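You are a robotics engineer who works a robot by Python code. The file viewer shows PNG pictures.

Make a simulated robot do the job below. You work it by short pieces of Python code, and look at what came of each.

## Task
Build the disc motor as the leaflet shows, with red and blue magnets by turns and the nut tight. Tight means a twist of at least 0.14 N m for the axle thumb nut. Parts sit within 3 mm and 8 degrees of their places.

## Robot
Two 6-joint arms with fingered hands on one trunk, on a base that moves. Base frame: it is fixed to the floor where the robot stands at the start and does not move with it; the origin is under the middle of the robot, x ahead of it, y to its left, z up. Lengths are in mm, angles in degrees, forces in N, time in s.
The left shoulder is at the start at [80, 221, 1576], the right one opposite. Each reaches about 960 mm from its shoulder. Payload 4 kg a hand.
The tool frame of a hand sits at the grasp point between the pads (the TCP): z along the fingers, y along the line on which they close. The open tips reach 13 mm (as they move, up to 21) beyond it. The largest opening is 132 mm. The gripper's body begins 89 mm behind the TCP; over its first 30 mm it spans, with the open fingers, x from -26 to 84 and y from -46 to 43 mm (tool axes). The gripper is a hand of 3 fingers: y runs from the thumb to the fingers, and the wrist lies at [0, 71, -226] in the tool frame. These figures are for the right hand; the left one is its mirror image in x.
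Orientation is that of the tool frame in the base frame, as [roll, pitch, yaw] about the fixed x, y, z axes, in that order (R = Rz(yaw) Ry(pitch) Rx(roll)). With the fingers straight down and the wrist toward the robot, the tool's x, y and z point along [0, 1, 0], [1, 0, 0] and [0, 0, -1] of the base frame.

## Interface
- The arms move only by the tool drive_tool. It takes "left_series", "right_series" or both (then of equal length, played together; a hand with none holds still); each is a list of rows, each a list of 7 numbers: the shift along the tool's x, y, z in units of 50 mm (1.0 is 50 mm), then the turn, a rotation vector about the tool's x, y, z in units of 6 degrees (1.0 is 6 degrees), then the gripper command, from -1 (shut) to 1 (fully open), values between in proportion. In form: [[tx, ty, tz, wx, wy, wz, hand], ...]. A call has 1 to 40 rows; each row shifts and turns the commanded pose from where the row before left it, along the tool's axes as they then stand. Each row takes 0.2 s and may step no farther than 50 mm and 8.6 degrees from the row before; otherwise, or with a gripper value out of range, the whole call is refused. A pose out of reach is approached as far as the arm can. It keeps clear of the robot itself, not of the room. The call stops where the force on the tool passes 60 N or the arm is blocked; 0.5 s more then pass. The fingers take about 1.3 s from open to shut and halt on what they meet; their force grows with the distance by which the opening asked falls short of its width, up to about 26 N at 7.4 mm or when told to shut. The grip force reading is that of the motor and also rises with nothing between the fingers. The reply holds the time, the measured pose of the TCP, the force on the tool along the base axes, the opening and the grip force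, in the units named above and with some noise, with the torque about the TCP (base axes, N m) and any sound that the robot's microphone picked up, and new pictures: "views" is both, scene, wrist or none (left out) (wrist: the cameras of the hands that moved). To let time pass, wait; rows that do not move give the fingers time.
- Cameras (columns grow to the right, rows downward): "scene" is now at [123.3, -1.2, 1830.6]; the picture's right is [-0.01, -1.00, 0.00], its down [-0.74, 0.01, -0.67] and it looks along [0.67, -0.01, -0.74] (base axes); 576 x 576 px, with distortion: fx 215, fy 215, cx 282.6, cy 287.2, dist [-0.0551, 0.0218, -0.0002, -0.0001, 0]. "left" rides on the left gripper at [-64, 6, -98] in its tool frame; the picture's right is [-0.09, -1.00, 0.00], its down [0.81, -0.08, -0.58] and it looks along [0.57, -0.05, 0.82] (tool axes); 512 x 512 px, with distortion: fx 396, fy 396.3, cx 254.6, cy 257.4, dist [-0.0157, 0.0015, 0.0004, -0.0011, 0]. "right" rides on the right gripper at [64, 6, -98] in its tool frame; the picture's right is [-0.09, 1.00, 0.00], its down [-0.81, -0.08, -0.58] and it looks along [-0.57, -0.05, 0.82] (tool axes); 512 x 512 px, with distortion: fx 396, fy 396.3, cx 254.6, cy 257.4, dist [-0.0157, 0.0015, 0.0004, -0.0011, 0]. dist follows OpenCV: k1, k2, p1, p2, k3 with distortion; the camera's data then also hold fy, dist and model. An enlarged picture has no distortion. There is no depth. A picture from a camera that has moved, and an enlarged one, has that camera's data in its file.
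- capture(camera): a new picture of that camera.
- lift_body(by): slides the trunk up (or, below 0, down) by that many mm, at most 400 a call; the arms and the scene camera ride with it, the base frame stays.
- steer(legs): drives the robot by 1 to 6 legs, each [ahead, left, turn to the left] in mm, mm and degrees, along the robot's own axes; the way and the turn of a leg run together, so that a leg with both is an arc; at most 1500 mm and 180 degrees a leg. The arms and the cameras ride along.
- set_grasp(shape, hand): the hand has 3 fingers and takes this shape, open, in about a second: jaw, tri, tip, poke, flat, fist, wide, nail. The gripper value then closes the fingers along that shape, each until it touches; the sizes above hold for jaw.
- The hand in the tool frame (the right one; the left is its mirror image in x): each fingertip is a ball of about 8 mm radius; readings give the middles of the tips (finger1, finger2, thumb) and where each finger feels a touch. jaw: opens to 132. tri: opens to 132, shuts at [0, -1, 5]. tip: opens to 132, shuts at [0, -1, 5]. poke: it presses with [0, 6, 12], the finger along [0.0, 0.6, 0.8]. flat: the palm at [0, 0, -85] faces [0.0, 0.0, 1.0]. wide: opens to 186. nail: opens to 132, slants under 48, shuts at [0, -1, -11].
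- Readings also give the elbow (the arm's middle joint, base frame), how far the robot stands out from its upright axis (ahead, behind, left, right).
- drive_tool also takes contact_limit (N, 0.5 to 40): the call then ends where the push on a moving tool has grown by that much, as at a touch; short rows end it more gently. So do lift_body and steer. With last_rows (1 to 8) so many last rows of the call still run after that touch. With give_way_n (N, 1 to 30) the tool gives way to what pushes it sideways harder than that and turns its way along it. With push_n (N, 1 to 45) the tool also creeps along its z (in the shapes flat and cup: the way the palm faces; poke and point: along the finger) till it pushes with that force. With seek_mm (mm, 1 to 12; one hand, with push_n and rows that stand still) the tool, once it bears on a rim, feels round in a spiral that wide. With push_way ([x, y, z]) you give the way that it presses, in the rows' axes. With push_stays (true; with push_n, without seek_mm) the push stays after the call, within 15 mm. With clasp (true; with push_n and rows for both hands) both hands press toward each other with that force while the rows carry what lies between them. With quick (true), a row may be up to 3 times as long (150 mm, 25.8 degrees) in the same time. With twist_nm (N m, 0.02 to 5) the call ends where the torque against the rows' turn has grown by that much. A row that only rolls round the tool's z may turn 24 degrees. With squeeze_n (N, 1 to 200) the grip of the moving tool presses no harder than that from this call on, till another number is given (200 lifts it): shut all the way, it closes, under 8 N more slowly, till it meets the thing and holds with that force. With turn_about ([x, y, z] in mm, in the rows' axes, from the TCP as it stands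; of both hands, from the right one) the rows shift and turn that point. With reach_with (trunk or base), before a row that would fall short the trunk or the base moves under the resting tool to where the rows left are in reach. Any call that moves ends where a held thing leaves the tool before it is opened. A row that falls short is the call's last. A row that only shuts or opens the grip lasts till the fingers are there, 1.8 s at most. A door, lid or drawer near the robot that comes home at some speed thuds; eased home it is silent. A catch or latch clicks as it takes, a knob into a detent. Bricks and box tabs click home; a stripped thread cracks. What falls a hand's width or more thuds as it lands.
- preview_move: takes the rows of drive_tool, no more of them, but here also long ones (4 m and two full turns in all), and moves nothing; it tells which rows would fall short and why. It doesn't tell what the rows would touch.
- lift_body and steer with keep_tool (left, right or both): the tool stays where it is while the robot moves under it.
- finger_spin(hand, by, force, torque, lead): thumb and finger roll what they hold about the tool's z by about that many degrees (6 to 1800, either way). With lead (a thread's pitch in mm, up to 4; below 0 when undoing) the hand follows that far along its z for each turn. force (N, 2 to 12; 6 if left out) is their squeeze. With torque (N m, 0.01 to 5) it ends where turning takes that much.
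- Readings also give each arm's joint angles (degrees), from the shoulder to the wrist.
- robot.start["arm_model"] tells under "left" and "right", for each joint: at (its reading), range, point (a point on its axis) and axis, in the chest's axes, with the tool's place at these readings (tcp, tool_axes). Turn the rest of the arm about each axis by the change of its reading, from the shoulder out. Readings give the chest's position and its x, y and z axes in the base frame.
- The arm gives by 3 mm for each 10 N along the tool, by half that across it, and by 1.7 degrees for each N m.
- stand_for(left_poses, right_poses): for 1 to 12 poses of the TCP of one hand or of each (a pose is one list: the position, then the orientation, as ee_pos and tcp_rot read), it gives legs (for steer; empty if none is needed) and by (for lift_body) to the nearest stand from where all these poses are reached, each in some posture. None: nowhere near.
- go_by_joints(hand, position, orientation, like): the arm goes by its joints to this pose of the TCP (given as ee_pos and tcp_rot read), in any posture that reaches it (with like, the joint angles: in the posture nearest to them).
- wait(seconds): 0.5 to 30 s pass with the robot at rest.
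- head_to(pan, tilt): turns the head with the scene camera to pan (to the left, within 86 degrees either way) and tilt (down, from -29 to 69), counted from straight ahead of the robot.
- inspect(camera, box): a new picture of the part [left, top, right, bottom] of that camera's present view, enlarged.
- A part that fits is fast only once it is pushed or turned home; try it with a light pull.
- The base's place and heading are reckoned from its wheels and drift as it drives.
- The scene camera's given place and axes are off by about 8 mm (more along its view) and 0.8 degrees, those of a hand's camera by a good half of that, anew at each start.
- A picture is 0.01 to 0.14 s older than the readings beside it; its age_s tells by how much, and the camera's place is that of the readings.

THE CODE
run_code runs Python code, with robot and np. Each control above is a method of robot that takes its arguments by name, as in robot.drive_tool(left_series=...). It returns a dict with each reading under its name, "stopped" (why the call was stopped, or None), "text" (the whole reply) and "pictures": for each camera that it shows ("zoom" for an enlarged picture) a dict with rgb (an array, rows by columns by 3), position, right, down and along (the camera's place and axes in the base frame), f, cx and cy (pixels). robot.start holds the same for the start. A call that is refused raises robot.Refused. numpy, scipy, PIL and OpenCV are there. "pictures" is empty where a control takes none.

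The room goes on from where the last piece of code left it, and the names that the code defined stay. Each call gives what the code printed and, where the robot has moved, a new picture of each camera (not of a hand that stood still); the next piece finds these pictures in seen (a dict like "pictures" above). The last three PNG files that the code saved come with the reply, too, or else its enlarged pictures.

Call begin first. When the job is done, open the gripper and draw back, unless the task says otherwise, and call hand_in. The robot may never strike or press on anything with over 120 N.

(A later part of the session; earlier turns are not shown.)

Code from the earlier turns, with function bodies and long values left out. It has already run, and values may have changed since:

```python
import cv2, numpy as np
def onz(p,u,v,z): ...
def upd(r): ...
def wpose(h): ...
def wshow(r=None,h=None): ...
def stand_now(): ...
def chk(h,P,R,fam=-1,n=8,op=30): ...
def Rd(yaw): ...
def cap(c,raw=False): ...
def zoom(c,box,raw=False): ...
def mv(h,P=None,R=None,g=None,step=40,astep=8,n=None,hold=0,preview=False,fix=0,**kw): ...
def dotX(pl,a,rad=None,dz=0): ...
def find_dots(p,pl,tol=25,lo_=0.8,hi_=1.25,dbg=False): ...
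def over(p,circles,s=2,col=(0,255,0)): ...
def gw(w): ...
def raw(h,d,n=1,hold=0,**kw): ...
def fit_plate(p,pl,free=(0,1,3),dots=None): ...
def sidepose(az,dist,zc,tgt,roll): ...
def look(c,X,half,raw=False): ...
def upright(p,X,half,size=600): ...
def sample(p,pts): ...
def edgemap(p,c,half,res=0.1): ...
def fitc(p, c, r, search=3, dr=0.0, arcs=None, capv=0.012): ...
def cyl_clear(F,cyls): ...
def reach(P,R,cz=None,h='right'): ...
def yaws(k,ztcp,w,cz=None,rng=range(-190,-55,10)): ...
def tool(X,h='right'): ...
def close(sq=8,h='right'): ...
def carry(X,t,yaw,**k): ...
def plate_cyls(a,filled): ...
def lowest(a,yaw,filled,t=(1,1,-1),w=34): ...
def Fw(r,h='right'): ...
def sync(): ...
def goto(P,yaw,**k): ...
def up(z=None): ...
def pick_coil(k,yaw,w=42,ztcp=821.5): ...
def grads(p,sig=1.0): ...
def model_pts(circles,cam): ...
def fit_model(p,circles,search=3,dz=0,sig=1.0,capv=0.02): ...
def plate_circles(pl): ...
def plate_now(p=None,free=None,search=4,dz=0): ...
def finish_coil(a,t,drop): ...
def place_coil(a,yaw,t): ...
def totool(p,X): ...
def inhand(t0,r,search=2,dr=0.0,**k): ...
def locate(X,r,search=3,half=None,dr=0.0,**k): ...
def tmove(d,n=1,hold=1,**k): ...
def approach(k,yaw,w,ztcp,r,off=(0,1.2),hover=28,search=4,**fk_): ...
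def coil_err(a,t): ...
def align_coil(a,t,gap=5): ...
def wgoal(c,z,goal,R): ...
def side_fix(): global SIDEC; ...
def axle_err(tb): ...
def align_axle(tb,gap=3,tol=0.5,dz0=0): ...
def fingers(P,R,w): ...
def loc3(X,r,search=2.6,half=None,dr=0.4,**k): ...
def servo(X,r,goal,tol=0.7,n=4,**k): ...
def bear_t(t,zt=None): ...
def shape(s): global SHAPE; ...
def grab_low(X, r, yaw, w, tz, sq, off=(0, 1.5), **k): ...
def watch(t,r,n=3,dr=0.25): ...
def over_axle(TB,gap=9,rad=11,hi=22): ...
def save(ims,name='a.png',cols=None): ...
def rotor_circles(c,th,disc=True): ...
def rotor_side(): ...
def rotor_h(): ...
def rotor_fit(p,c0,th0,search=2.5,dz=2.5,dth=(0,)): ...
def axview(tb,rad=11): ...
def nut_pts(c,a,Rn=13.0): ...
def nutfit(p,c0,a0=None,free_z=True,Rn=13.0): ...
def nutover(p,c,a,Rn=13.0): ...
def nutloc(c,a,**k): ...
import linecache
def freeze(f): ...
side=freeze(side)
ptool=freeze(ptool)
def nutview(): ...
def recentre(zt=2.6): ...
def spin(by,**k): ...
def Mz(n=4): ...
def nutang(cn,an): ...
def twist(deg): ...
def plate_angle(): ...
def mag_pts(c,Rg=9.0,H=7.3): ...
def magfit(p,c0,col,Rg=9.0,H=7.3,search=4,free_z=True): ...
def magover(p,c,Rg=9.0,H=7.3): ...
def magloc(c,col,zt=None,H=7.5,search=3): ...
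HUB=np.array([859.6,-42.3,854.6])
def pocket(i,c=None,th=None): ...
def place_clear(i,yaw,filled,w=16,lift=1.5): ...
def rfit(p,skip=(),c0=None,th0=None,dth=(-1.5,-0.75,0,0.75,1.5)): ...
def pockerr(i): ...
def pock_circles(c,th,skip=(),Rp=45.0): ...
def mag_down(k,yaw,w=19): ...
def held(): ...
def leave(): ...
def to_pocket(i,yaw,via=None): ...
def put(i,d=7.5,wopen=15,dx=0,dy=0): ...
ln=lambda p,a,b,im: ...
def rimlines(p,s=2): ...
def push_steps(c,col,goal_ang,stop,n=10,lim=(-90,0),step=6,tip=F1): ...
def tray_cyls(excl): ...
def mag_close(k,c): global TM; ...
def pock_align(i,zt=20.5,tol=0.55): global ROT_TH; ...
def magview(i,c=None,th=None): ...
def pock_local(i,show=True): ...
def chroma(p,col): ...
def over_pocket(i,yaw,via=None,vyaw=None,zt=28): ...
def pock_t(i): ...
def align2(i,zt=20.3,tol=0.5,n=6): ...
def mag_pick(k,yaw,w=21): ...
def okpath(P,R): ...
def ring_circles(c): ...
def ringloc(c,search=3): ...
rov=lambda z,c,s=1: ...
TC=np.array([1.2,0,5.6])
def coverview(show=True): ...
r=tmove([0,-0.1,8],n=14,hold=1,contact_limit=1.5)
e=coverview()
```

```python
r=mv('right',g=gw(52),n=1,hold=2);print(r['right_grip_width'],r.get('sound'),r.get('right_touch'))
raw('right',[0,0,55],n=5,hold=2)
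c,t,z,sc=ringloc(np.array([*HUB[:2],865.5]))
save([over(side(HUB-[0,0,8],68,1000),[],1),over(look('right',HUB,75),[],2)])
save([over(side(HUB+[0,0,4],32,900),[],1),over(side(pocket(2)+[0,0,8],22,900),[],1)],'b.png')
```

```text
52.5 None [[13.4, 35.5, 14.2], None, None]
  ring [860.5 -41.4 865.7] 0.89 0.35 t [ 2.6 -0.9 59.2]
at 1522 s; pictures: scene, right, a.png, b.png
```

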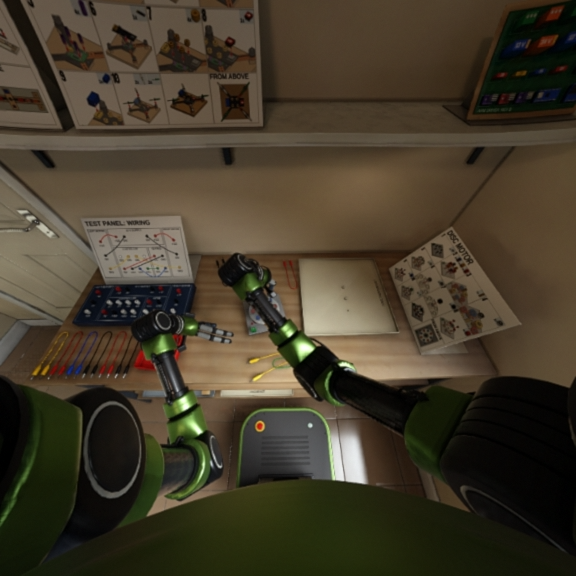

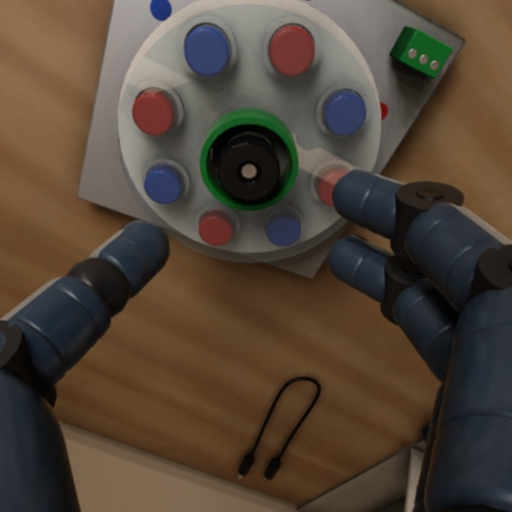

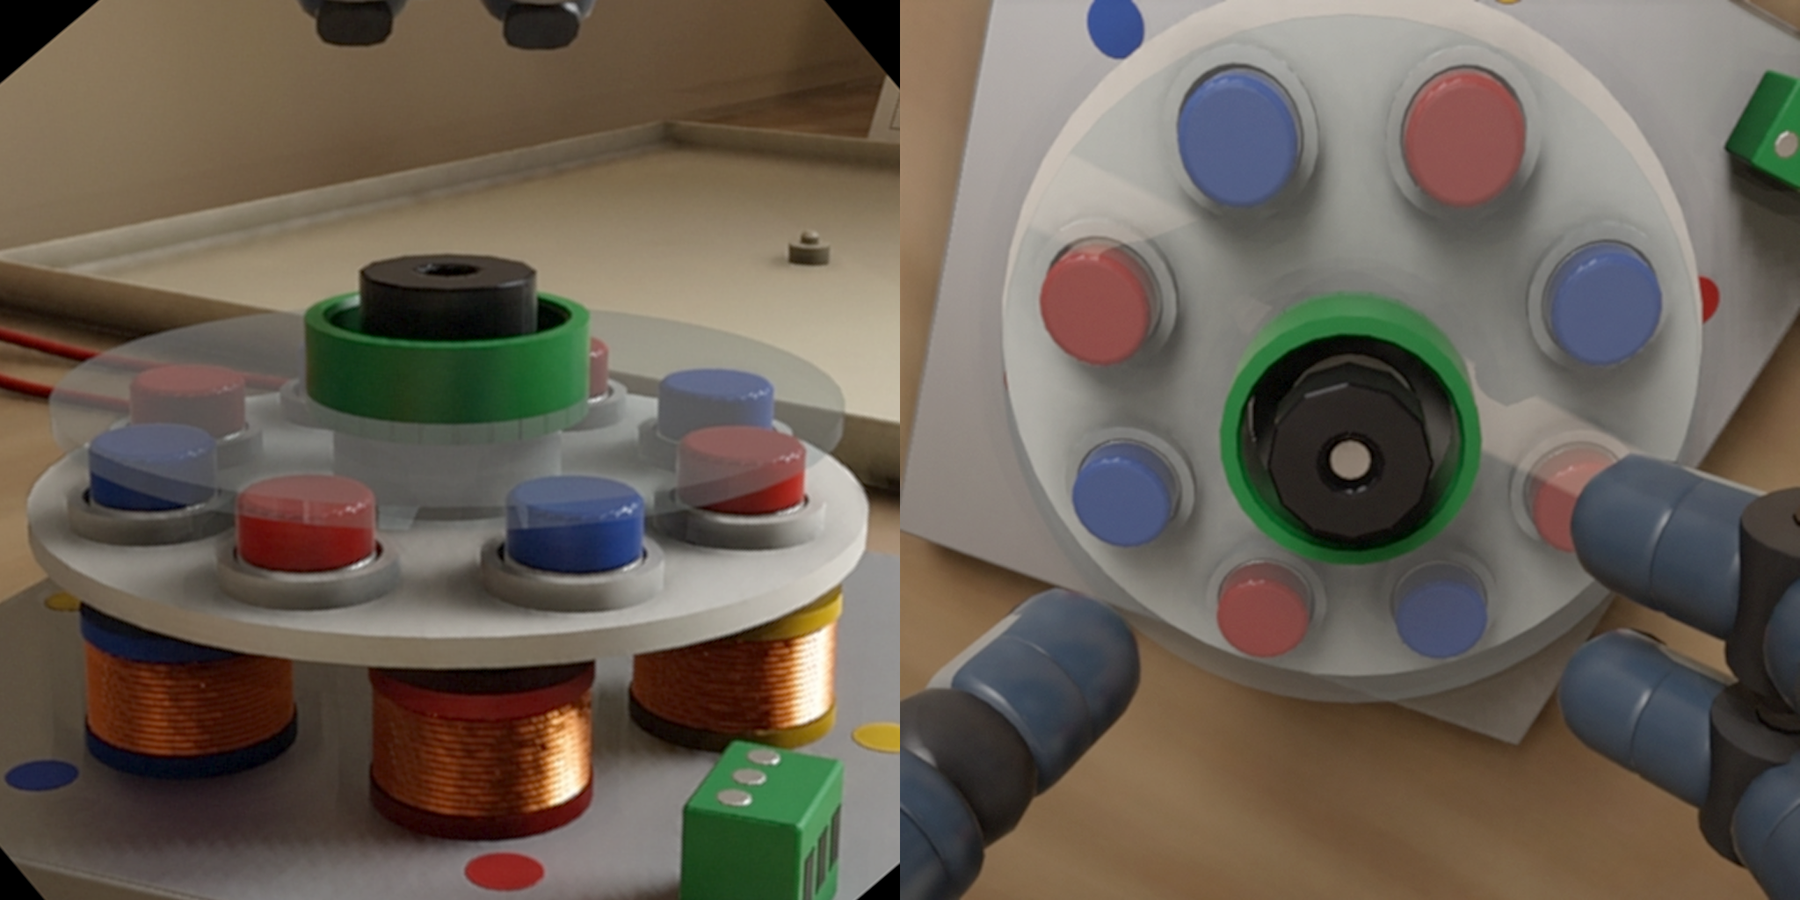

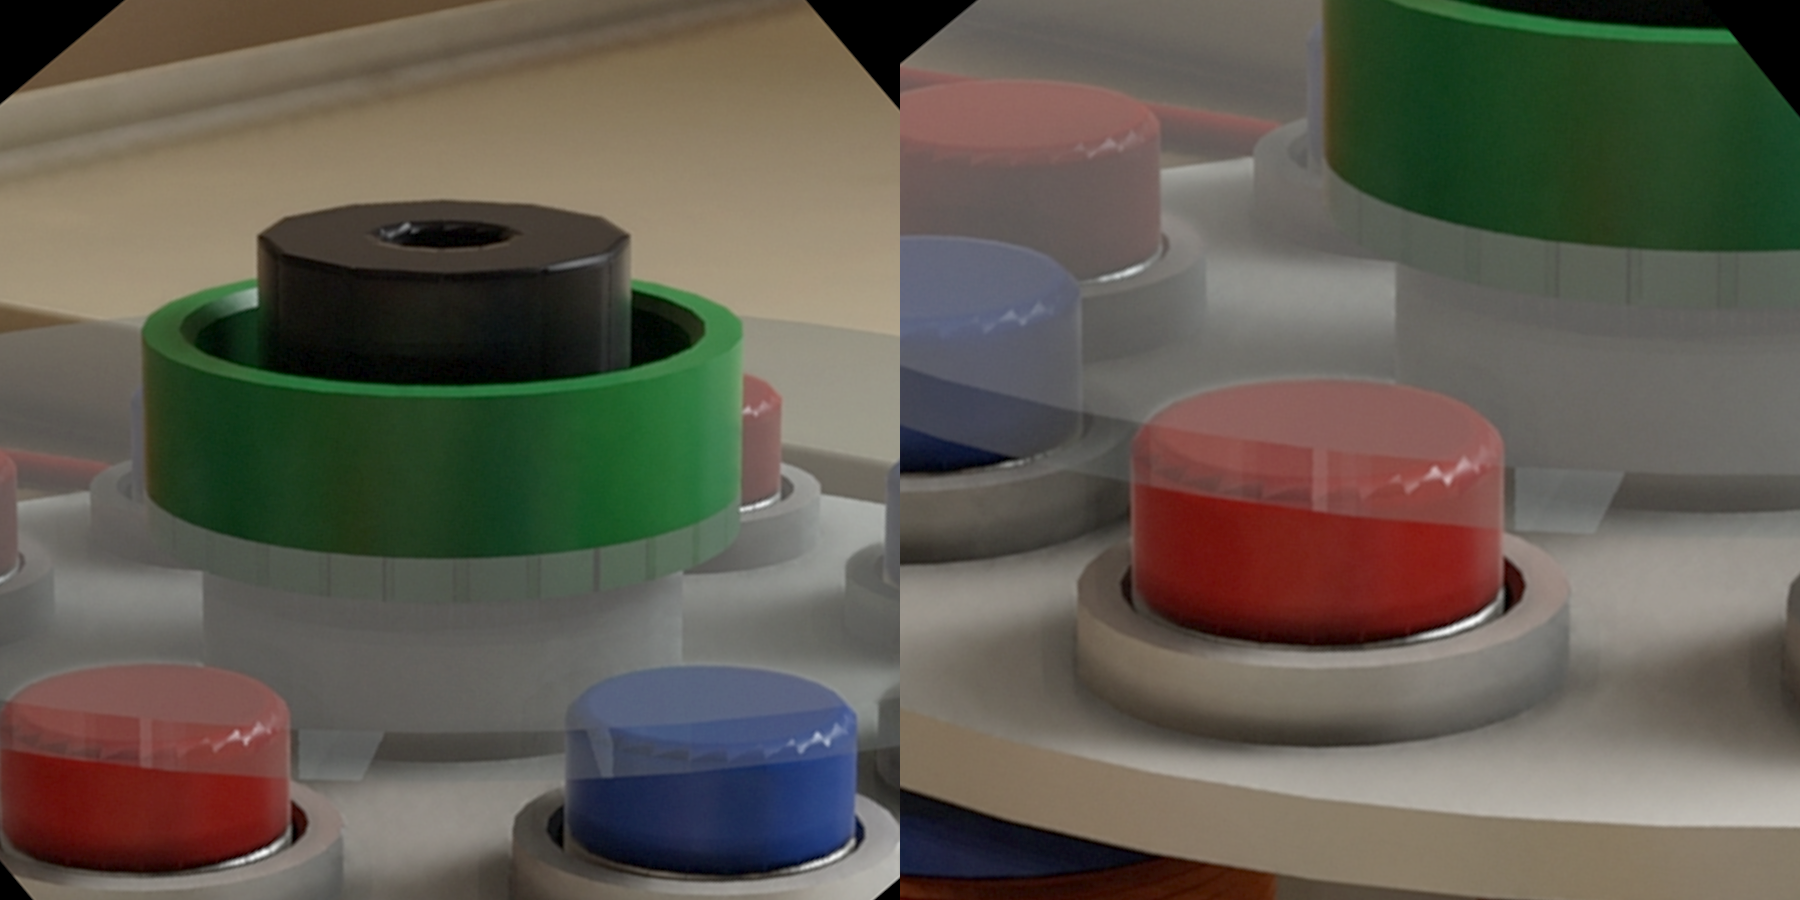

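```python
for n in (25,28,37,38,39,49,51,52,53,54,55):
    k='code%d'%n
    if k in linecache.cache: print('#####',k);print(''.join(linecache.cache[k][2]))
wshow();print(stand_now())
```

```text
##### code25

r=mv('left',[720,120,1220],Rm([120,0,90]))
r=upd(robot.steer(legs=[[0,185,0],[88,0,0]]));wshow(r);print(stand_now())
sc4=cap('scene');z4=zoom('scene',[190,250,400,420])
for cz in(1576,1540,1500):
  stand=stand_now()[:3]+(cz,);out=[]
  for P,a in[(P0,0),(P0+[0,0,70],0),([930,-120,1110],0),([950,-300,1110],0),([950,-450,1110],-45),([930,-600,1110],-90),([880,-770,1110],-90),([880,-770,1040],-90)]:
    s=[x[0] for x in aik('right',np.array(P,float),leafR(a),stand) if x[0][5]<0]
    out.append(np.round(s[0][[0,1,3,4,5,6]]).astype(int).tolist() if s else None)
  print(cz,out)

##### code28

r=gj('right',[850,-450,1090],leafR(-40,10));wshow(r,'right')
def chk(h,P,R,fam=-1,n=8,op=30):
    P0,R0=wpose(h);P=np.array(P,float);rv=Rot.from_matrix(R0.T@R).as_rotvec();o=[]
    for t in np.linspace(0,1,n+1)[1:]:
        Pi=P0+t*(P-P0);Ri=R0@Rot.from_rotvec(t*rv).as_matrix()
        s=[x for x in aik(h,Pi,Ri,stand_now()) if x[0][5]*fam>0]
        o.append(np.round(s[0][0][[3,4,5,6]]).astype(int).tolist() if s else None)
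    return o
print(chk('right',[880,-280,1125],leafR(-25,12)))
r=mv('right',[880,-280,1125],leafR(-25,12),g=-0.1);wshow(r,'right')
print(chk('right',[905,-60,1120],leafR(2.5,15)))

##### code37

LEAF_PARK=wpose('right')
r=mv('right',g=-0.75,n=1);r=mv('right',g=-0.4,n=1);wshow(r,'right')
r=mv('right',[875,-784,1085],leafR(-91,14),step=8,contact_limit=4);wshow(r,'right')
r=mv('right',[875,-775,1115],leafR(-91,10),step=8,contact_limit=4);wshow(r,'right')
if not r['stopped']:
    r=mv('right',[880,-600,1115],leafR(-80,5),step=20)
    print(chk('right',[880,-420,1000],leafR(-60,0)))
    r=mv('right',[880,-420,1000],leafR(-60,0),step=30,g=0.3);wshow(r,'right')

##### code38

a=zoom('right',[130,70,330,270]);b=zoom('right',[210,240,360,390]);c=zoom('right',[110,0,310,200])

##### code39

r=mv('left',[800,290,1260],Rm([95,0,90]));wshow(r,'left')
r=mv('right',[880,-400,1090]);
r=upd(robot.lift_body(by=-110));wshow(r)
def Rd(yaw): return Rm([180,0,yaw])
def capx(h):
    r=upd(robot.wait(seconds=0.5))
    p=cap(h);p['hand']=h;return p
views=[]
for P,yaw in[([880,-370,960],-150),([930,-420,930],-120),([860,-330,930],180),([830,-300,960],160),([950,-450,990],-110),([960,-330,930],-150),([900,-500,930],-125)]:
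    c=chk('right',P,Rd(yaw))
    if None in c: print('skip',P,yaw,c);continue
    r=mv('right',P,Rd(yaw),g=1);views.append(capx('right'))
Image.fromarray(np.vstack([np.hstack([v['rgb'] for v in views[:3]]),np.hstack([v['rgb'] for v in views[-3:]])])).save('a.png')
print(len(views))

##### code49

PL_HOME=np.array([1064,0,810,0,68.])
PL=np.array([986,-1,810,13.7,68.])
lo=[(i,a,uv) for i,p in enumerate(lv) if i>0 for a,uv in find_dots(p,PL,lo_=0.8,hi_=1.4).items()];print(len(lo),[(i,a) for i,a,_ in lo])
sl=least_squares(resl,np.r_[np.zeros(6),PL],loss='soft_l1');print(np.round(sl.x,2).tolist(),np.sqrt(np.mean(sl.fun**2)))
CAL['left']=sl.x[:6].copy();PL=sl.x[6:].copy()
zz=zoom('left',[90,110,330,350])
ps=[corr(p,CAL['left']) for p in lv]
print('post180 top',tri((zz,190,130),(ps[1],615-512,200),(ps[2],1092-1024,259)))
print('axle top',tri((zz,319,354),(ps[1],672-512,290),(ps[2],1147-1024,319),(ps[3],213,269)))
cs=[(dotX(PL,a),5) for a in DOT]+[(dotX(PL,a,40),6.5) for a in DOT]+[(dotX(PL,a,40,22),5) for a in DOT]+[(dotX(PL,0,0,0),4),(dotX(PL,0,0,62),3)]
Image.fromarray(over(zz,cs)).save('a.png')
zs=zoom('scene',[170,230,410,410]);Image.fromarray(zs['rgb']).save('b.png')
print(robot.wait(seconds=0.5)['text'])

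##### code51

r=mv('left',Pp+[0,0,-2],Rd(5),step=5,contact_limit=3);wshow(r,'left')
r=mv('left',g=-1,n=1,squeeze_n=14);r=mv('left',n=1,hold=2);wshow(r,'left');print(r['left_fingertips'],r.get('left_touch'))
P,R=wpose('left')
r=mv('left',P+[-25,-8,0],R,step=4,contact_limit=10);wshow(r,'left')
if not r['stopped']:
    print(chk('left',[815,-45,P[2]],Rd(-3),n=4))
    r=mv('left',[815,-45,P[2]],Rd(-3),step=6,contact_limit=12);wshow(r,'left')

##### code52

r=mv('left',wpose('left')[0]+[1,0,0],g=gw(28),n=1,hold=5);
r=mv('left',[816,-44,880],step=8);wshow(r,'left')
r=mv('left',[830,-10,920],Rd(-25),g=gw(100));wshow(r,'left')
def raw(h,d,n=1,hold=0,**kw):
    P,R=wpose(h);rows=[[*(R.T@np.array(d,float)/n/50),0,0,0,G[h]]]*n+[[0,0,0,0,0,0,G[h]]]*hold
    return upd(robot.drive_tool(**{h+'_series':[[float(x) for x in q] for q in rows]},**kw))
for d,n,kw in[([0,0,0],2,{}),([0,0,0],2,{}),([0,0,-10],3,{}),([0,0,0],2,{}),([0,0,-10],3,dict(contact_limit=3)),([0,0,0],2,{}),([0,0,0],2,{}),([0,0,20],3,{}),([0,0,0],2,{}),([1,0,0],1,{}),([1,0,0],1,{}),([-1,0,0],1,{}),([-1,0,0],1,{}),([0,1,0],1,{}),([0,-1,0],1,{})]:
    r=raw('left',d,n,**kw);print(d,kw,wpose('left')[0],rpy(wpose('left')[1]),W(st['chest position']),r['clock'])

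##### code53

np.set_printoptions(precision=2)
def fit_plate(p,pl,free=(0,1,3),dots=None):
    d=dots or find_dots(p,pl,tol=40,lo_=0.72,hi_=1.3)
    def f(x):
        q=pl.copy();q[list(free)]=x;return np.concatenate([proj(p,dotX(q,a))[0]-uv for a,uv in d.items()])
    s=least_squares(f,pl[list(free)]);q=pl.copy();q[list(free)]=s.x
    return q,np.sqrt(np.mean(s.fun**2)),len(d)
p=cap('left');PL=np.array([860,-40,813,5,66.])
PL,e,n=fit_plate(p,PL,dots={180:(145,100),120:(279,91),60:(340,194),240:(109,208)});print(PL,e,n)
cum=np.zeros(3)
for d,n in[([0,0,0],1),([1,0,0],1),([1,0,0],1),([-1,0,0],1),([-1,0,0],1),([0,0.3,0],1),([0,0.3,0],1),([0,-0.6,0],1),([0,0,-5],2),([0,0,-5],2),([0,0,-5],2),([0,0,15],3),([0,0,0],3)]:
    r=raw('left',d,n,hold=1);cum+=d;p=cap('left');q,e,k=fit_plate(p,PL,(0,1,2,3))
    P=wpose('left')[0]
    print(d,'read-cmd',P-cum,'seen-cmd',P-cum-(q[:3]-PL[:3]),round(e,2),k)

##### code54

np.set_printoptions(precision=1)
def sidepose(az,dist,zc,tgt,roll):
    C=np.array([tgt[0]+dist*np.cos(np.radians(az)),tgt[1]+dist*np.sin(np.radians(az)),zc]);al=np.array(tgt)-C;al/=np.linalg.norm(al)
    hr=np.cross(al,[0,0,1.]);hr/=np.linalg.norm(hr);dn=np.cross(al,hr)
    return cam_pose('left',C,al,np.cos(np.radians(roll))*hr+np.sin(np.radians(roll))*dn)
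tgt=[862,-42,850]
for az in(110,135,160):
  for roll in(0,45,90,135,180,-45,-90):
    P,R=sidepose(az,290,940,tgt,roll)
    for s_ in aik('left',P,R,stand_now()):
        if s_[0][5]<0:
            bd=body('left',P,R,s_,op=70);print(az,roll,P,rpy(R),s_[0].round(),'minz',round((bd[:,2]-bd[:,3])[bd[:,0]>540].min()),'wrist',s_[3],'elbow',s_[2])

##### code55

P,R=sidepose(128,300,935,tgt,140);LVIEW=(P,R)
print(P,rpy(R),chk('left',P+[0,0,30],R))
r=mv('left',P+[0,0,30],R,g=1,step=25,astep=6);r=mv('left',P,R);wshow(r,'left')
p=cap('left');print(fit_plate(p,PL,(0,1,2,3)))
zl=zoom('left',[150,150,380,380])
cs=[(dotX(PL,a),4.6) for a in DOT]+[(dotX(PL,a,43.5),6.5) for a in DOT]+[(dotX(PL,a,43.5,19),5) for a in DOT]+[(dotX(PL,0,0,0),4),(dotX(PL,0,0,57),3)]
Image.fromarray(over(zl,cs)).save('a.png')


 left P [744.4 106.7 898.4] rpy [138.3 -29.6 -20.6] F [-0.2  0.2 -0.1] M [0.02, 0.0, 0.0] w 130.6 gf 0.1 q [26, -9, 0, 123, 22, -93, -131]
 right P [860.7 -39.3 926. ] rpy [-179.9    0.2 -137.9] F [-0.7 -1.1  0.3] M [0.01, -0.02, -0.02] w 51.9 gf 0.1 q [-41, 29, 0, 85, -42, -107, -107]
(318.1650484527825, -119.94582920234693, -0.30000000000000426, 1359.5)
at 1522 s; pictures: none, as the robot has not moved
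```

```python
raw('right',[0,0,30],n=2);goto([900,-330,970],-130)
WP=100;TH=np.array([0,-59,4.]);FF=np.array([12,58,5.])
def pushpose(pl,back=0,dz=0):
    th=np.radians(pl[3]);n=np.array([np.cos(th),np.sin(th),0]);R=Rd(pl[3]-5.9)
    mid=np.array([pl[0],pl[1],0])-n*(80+8.3+back)
    P=mid-R@((TH+FF)/2*[1,1,0]);P[2]=817+dz;return P,R
PL0=np.array([859.7,-42.0,811.6,13.6,68]);PL1=np.array([1064,0,811.6,0,68.])
for f in(0,.25,.5,.75,1):
    P,R=pushpose(PL0+f*(PL1-PL0));print(P,[None if reach(P+[0,0,h],R,None,'left') is None else reach(P+[0,0,h],R,None,'left').round().astype(int).tolist() for h in(0,90)])
P,R=pushpose(PL0,15,110);print(chk('left',P,R,n=10));print(mv('left',P,R,preview=True)[:300])
```

```text
[768.  -64.1 817. ] [None, None]
[817.9 -48.1 817. ] [None, None]
[868.2 -32.  817. ] [[-23, 21, 0, 79, -39, -113, -77], None]
[918.8 -16.  817. ] [[-20, 27, 0, 69, -40, -106, -80], None]
[969.7   0.1 817. ] [[-17, 35, 0, 56, -40, -98, -82], [-17, 35, 0, 70, -42, -109, -92]]
[[126, 14, -94, -124], [128, 5, -96, -116], [130, -4, -100, -108], [130, -12, -105, -101], [129, -20, -111, -96], None, None, None, None, None]
left hand would fall short: row 5, 6, 7, 8 (row 5: joint 5 at its end (1 is at the shoulder); short by 11.0 mm and 4.0 degrees; the last pose is in reach with the trunk moved by 200.0 mm; with reach_with the robot looks for a place from which the rows are in reach)
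left fingertips at the last pose,
at 1526 s; pictures: scene, right
```

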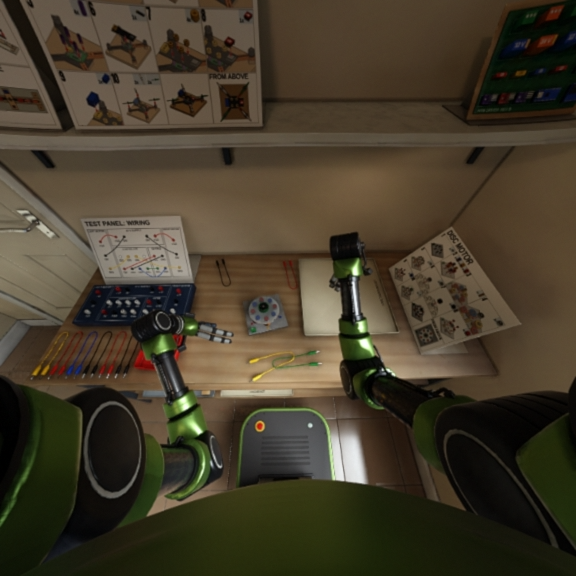

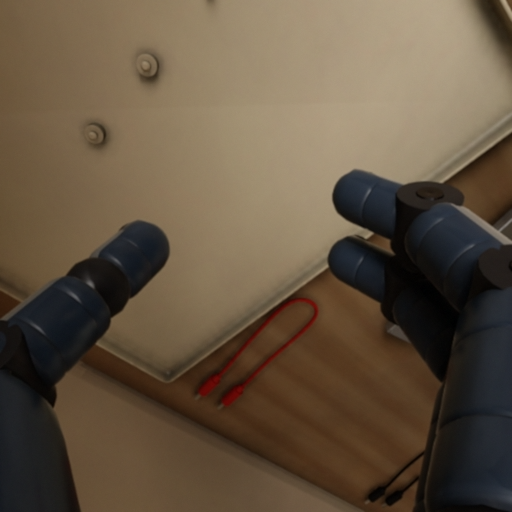

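```python
for cz in(1420,1440,1460,1480,1500):
    o=[]
    for f,hs in((0,(0,60)),(.25,(0,)),(.5,(0,)),(.75,(0,)),(1,(0,))):
        P,R=pushpose(PL0+f*(PL1-PL0),10 if f==0 else 0)
        for h in hs:
            q=reach(P+[0,0,h],R,cz,'left');o.append(None if q is None else q[[3,5]].round().astype(int).tolist())
    print(cz,o)
```

```text
1420 [None, None, [77, -111], [68, -105], [57, -97], [40, -88]]
1440 [None, None, [73, -108], [64, -102], [52, -94], [31, -83]]
1460 [[78, -112], None, [69, -105], [59, -99], [45, -90], None]
1480 [[74, -109], None, [64, -102], [54, -95], [38, -86], None]
1500 [[69, -106], None, [59, -99], [47, -92], [26, -80], None]
at 1526 s; pictures: none, as the robot has not moved
```

```python
goto([880,-340,900],-130)
r=upd(robot.lift_body(by=140));print(r['stopped'],stand_now());sync()
P,R=pushpose(PL0,16,0)
print([(h,None if reach(P+[0,0,h],R,None,'left') is None else reach(P+[0,0,h],R,None,'left').round().astype(int).tolist()) for h in(0,20,30,40,60)])
PA=np.array([735,-55,930.]);RA=Rd(-25);print(chk('left',PA,RA,n=8))
r=mv('left',PA,RA,g=gw(WP),step=25,astep=6,hold=2);wshow(r,'left')
print(chk('left',P+[0,0,25],R,n=8))
```

```text
None (318.1650484527825, -119.94582920234693, -0.30000000000000426, 1499.6)
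[(0, [-33, 10, 0, 70, -30, -107, -51]), (20, [-33, 9, 0, 75, -31, -110, -53]), (30, [-33, 9, 0, 77, -31, -111, -54]), (40, [-33, 9, 0, 79, -32, -113, -55]), (60, None)]
[[124, 13, -90, -127], [125, 4, -89, -121], [125, -6, -89, -115], [123, -15, -90, -108], [120, -23, -93, -102], [115, -30, -97, -97], [109, -36, -101, -93], [102, -41, -106, -89]]
stopped=None t=1532.8
 left P [735.8 -54.1 931.6] rpy [180.   -0.1 -24.9] F [-0.4  0.8  0.6] M [-0.04, -0.03, 0.0] w 98.9 gf 0.1 q [-36, -1, 0, 103, -41, -106, -89]
[[99, -41, -107, -85], [96, -40, -108, -81], [93, -39, -108, -76], [90, -38, -109, -72], [86, -36, -110, -67], [83, -35, -110, -63], [79, -33, -111, -58], [76, -31, -111, -53]]
at 1533 s; pictures: scene, right, left
```

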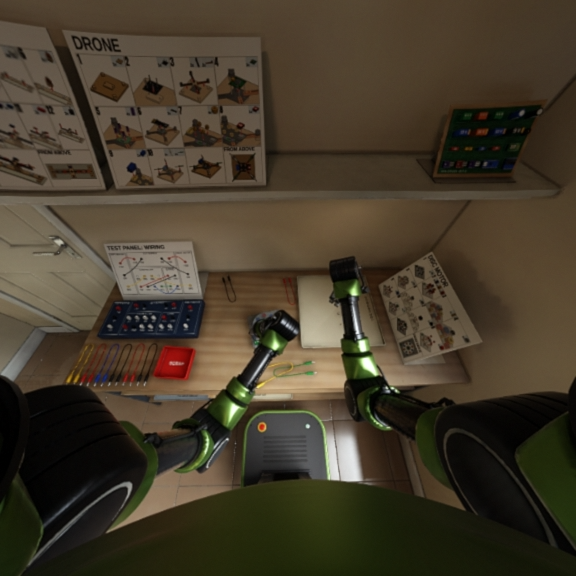

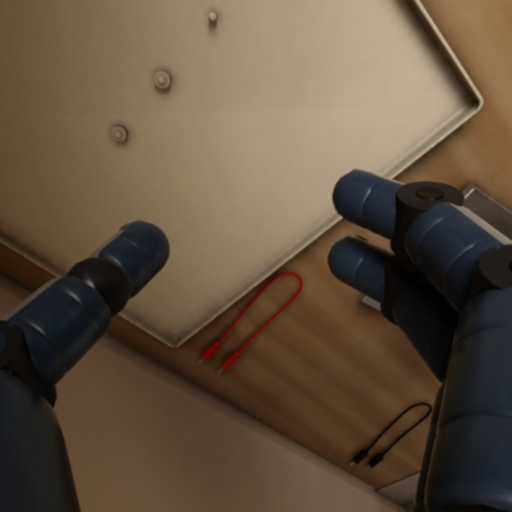

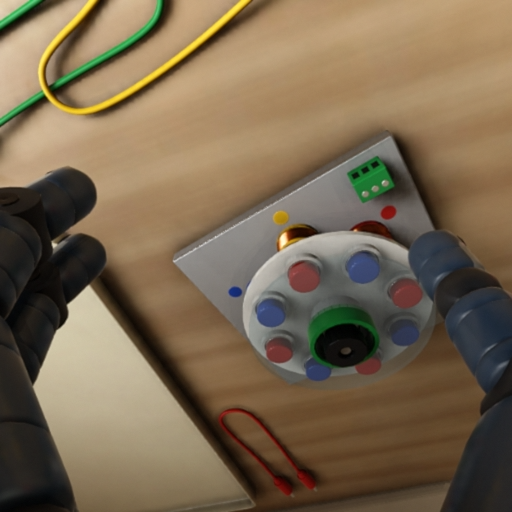

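```python
p=cap('left');print('leads',onz(p,90,112,802),onz(p,245,3,802),'corners',onz(p,173,260,811.6),onz(p,391,135,811.6))
q,rms,n=fit_plate(p,PL0,free=(0,1,3));print(q,rms,n)
P,R=pushpose(PL0,16,0)
r=mv('left',P+[0,0,25],R,step=15,astep=5,hold=1);wshow(r,'left');print(r['left_fingertips'])
r=mv('left',P+[0,0,5],R,step=5,hold=1,contact_limit=2.5)
r=raw('left',[0,0,-9],n=10,contact_limit=2.0);print(r['stopped'],wpose('left')[0],r.get('left_touch'))
r=raw('left',[0,0,1.0],n=1,hold=2);wshow(r,'left')
```

```text
leads [ 702.4 -140.   802. ] [683.8 -41.3 802. ] corners [ 802.8 -137.2  811.6] [767.8  12.8 811.6]
[860.6 -37.4 811.6  19.4  68. ] 6.951923760110699 4
stopped=None t=1534.7
 left P [753.3 -69.3 839.7] rpy [-179.8    0.2    7.7] F [ 0.  -0.6  0.5] M [-0.01, 0.01, 0.02] w 98.9 gf 0.1 q [-34, 9, 0, 76, -31, -111, -53]
[[-12.4, 58.0, 4.7], [11.9, 58.0, 4.8], [0.0, -59.7, 3.8]]
None [750.5 -68.3 815.7] None
stopped=None t=1538.9
 left P [750.7 -69.  815.6] rpy [179.6  -0.2   7.7] F [-0.4 -0.6 -0.3] M [-0.01, 0.0, 0.01] w 98.9 gf 0.0 q [-33, 9, 0, 71, -30, -107, -50]
at 1539 s; pictures: scene, left
```

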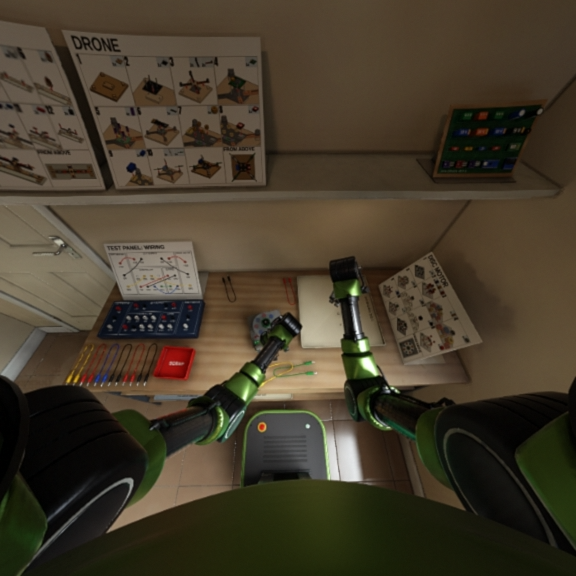

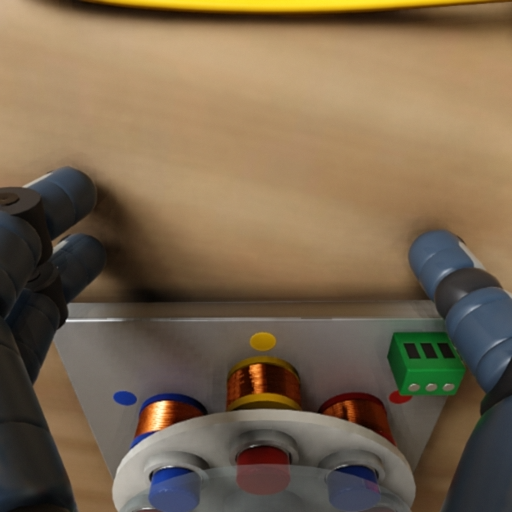

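```python
r=raw('left',[0,0,-4],n=6,contact_limit=2.0);print(r['stopped'],wpose('left')[0],r.get('left_touch'))
r=raw('left',[0,0,0.7],n=1,hold=2);ZP=wpose('left')[0][2];print(ZP,r.get('left_touch'))
th=np.radians(13.6);n0=np.array([np.cos(th),np.sin(th),0])
r=raw('left',n0*24,n=12,hold=1,contact_limit=3.0);print(r['stopped'],wpose('left')[0],r.get('left_touch'),Fw(r,'left'))
zl=zoom('left',[0,130,512,512]);save([over(zl,[],2)])
```

```text
stopped in row 6 (left hand): the force on the tool changed by as much as was asked; the commanded pose now lies on the row's line, as far along as the tool got [750.  -69.4 811.8] None
811.5 [None, [10.4, 61.6, 13.9], [-1.2, -59.6, 13.6]]
stopped in row 12 (left hand): the force on the tool changed by as much as was asked; the commanded pose now lies on the row's line, as far along as the tool got [767.4 -64.1 815.3] [None, None, [7.5, -59.3, 1.9]] [-2.2 -0.4 -1.3]
at 1544 s; pictures: scene, left, a.png
```

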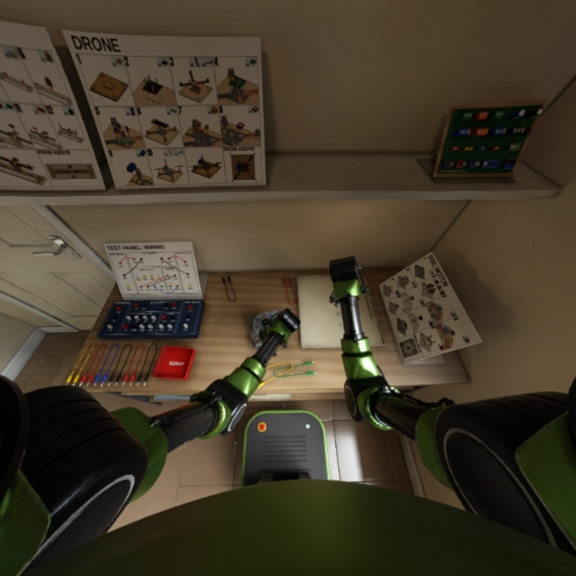

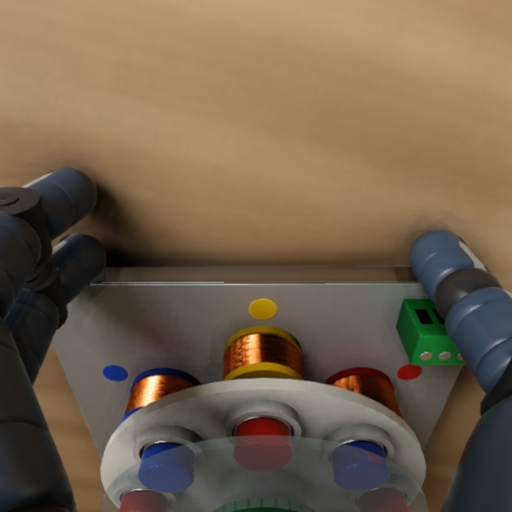

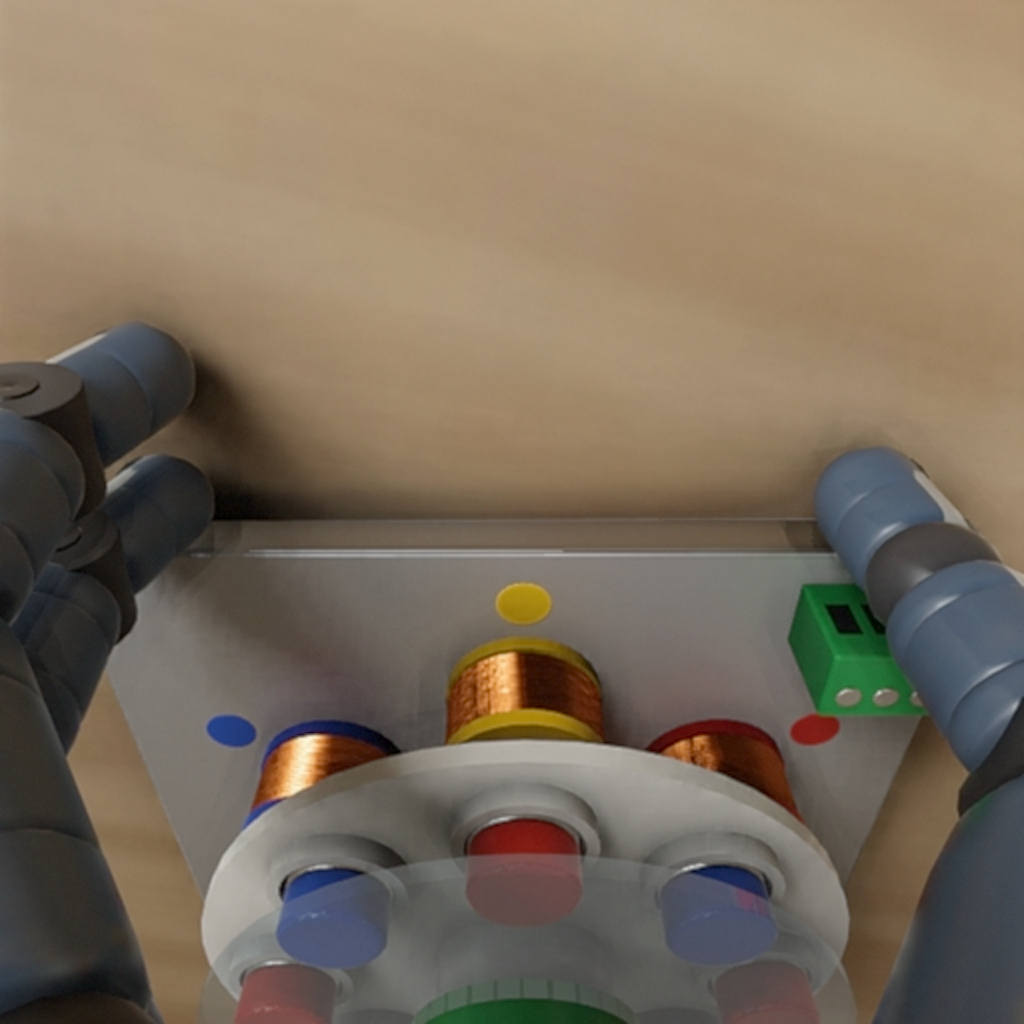

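```python
def push_to(f,z=814.5):
    P,R=pushpose(PL0+f*(PL1-PL0));P[2]=z
    r=mv('left',P,R,step=3.5,hold=2,contact_limit=20);print(f,r['stopped'],wpose('left')[0],'F',Fw(r,'left'),r.get('left_touch'),r.get('sound'));return r
r=push_to(0.12)
zl=zoom('left',[0,130,512,512]);save([over(zl,[],2)])
```

```text
0.12 None [789.3 -57.2 813.9] F [-11.1  -1.8   3.8] [None, [15.6, 63.1, 10.1], [5.3, -67.1, 4.4]] None
at 1547 s; pictures: scene, left, a.png
```

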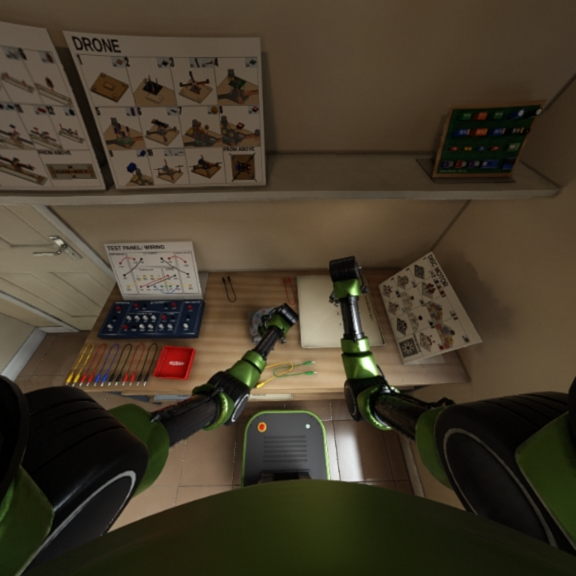

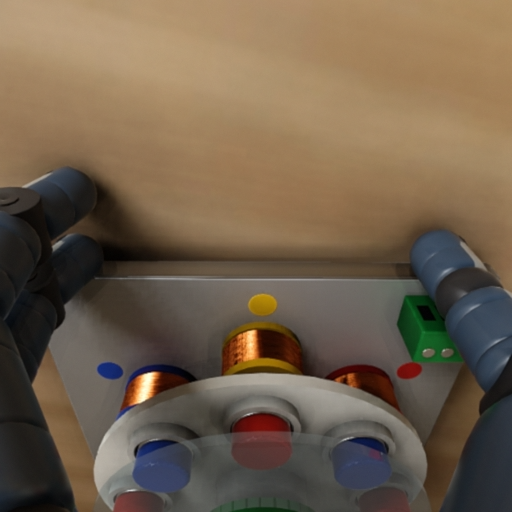

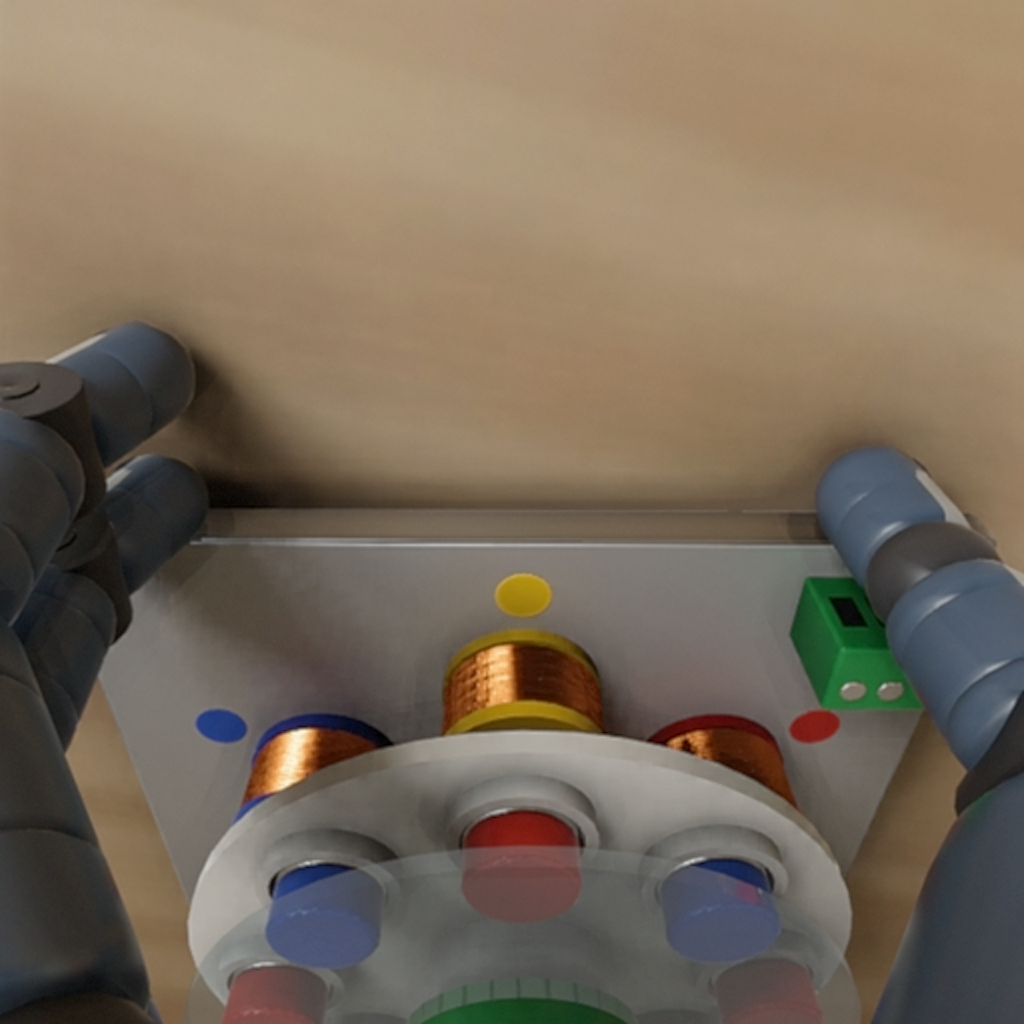

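```python
r=push_to(0.35,815.7)
if not r['stopped']: r=push_to(0.62,815.7)
assert not r['stopped']
raw('left',[-8,-1,12],n=3,hold=1)
goto([880,-340,1060],-130)
r=upd(robot.lift_body(by=-90,keep_tool='left'));print(r['stopped'],stand_now());sync();wshow()
P,R=pushpose(PL0+0.62*(PL1-PL0),8);P[2]=815.7
r=mv('left',P,R,step=3,hold=2,contact_limit=3);print(r['stopped'],r.get('left_touch'))
zl=zoom('left',[0,130,512,512]);save([over(zl,[],2)])
```

```text
0.35 None [837.9 -42.7 813.6] F [-9.6 -1.2  2.4] [None, [14.4, 61.0, 11.6], [4.8, -67.7, 6.6]] None
0.62 None [891.9 -23.7 815. ] F [-9.8 -1.1  0.3] [None, [16.2, 62.4, 10.1], [4.9, -64.0, 4.9]] None
None (318.1650484527825, -119.94582920234693, -0.30000000000000426, 1411.9)

 left P [889.3 -24.3 828.2] rpy [179.9  -0.2  -0.6] F [0.2 1.2 0.2] M [0.03, 0.02, 0.01] w 99.4 gf 0.0 q [-22, 22, 0, 70, -38, -105, -75]
 right P [ 881.5 -339.8  969.8] rpy [-179.9   -0.1 -129.9] F [ 0.5 -0.8 -0.4] M [-0.01, -0.01, -0.01] w 51.9 gf 0.0 q [-7, 12, 0, 109, -28, -90, -142]
None None
at 1561 s; pictures: scene, right, left, a.png
```

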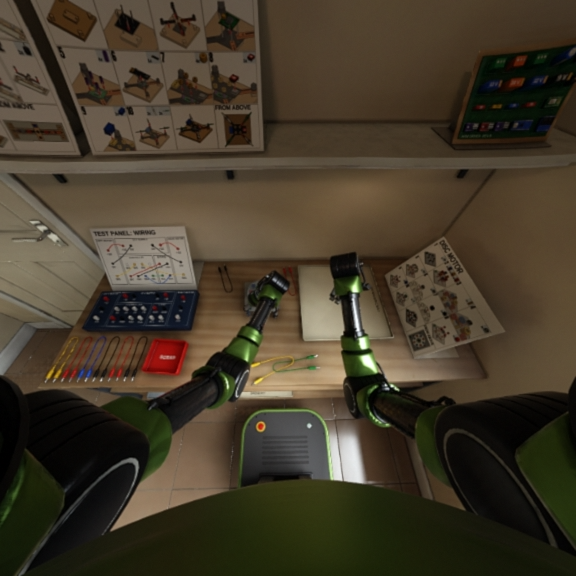

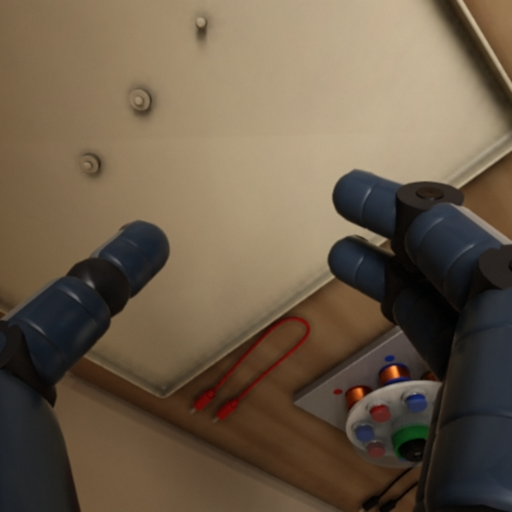

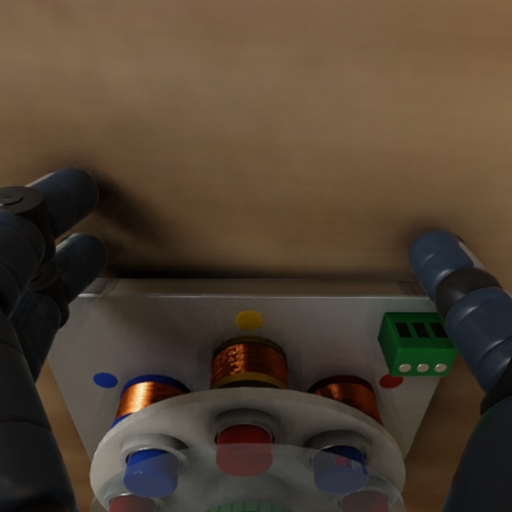

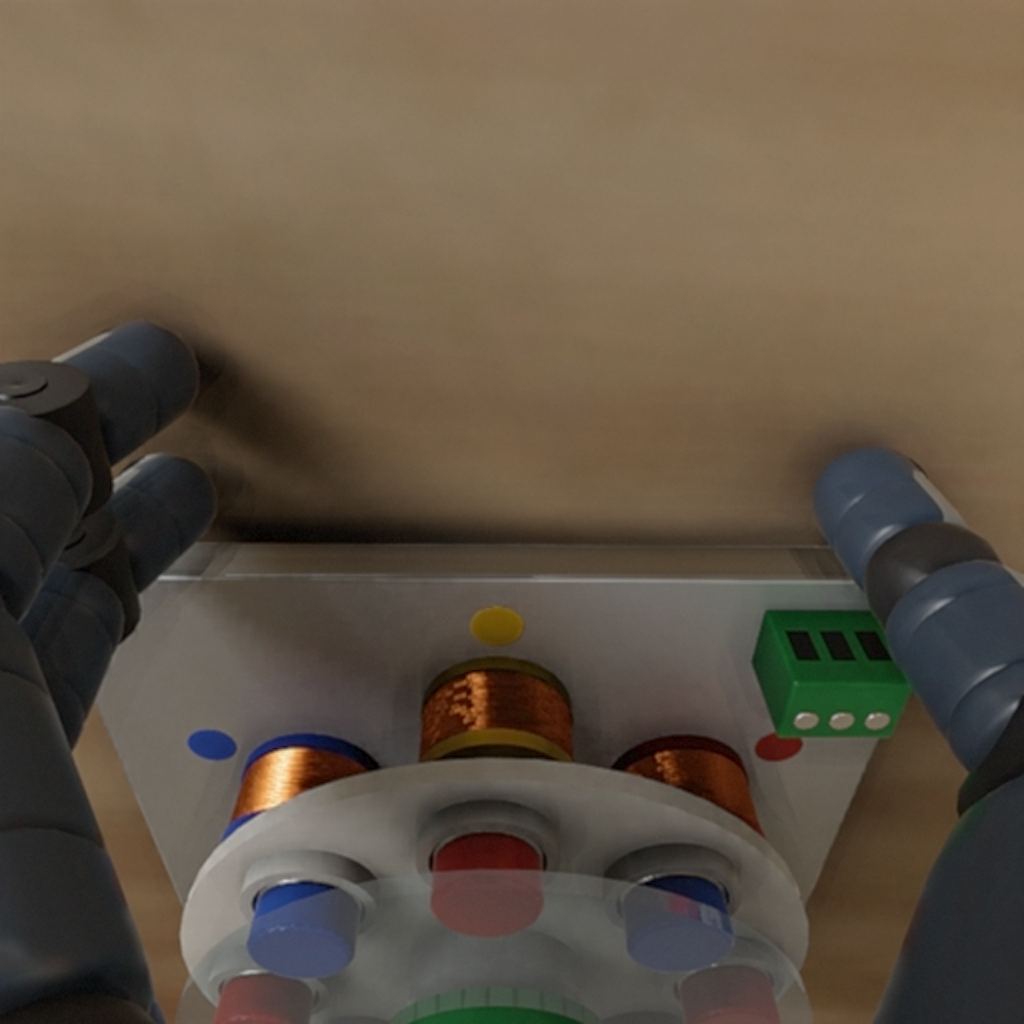

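```python
r=push_to(0.85,815.8)
if not r['stopped']: r=push_to(1.02,815.8)
raw('left',[-14,0,3],n=4,hold=1)
r=raw('left',[-25,0,70],n=5,hold=2);wshow(r,'left')
p=cap('left');PLn=PL1.copy()
d=find_dots(p,PLn,tol=25,lo_=0.72,hi_=1.3);print(d)
try: print(fit_plate(p,PLn,(0,1,3),d))
except Exception as e: print(e)
zl=look('left',np.array([1050,0,830.]),100);save([over(zl,[(dotX(PLn,a),4.8) for a in range(0,360,60)]+[(np.array([1064,0,865.5]),21)],2)])
```

```text
0.85 None [938.1 -10.8 816.2] F [-8.3 -0.6 -0.4] [None, [15.8, 60.9, 12.1], [5.2, -66.9, 5.4]] None
1.02 None [973.1   1.8 816.9] F [-9.2 -1.2 -0.2] [None, [15.9, 59.8, 9.9], [6.3, -59.6, 2.6]] None
stopped=None t=1571.6
 left P [937.    2.7 888.7] rpy [179.7  -0.8  -6. ] F [ 0.1  0.2 -0.1] M [0.03, 0.02, 0.0] w 101.6 gf 0.0 q [-17, 27, 0, 72, -40, -104, -87]
{120: array([337.9, 306.6]), 180: array([240.3, 259.4]), 240: array([142.3, 303.8])}
(array([1066.8,  -11.1,  811.6,   -1.7,   68. ]), np.float64(1.952033380284505), 3)
at 1572 s; pictures: scene, left, a.png
```

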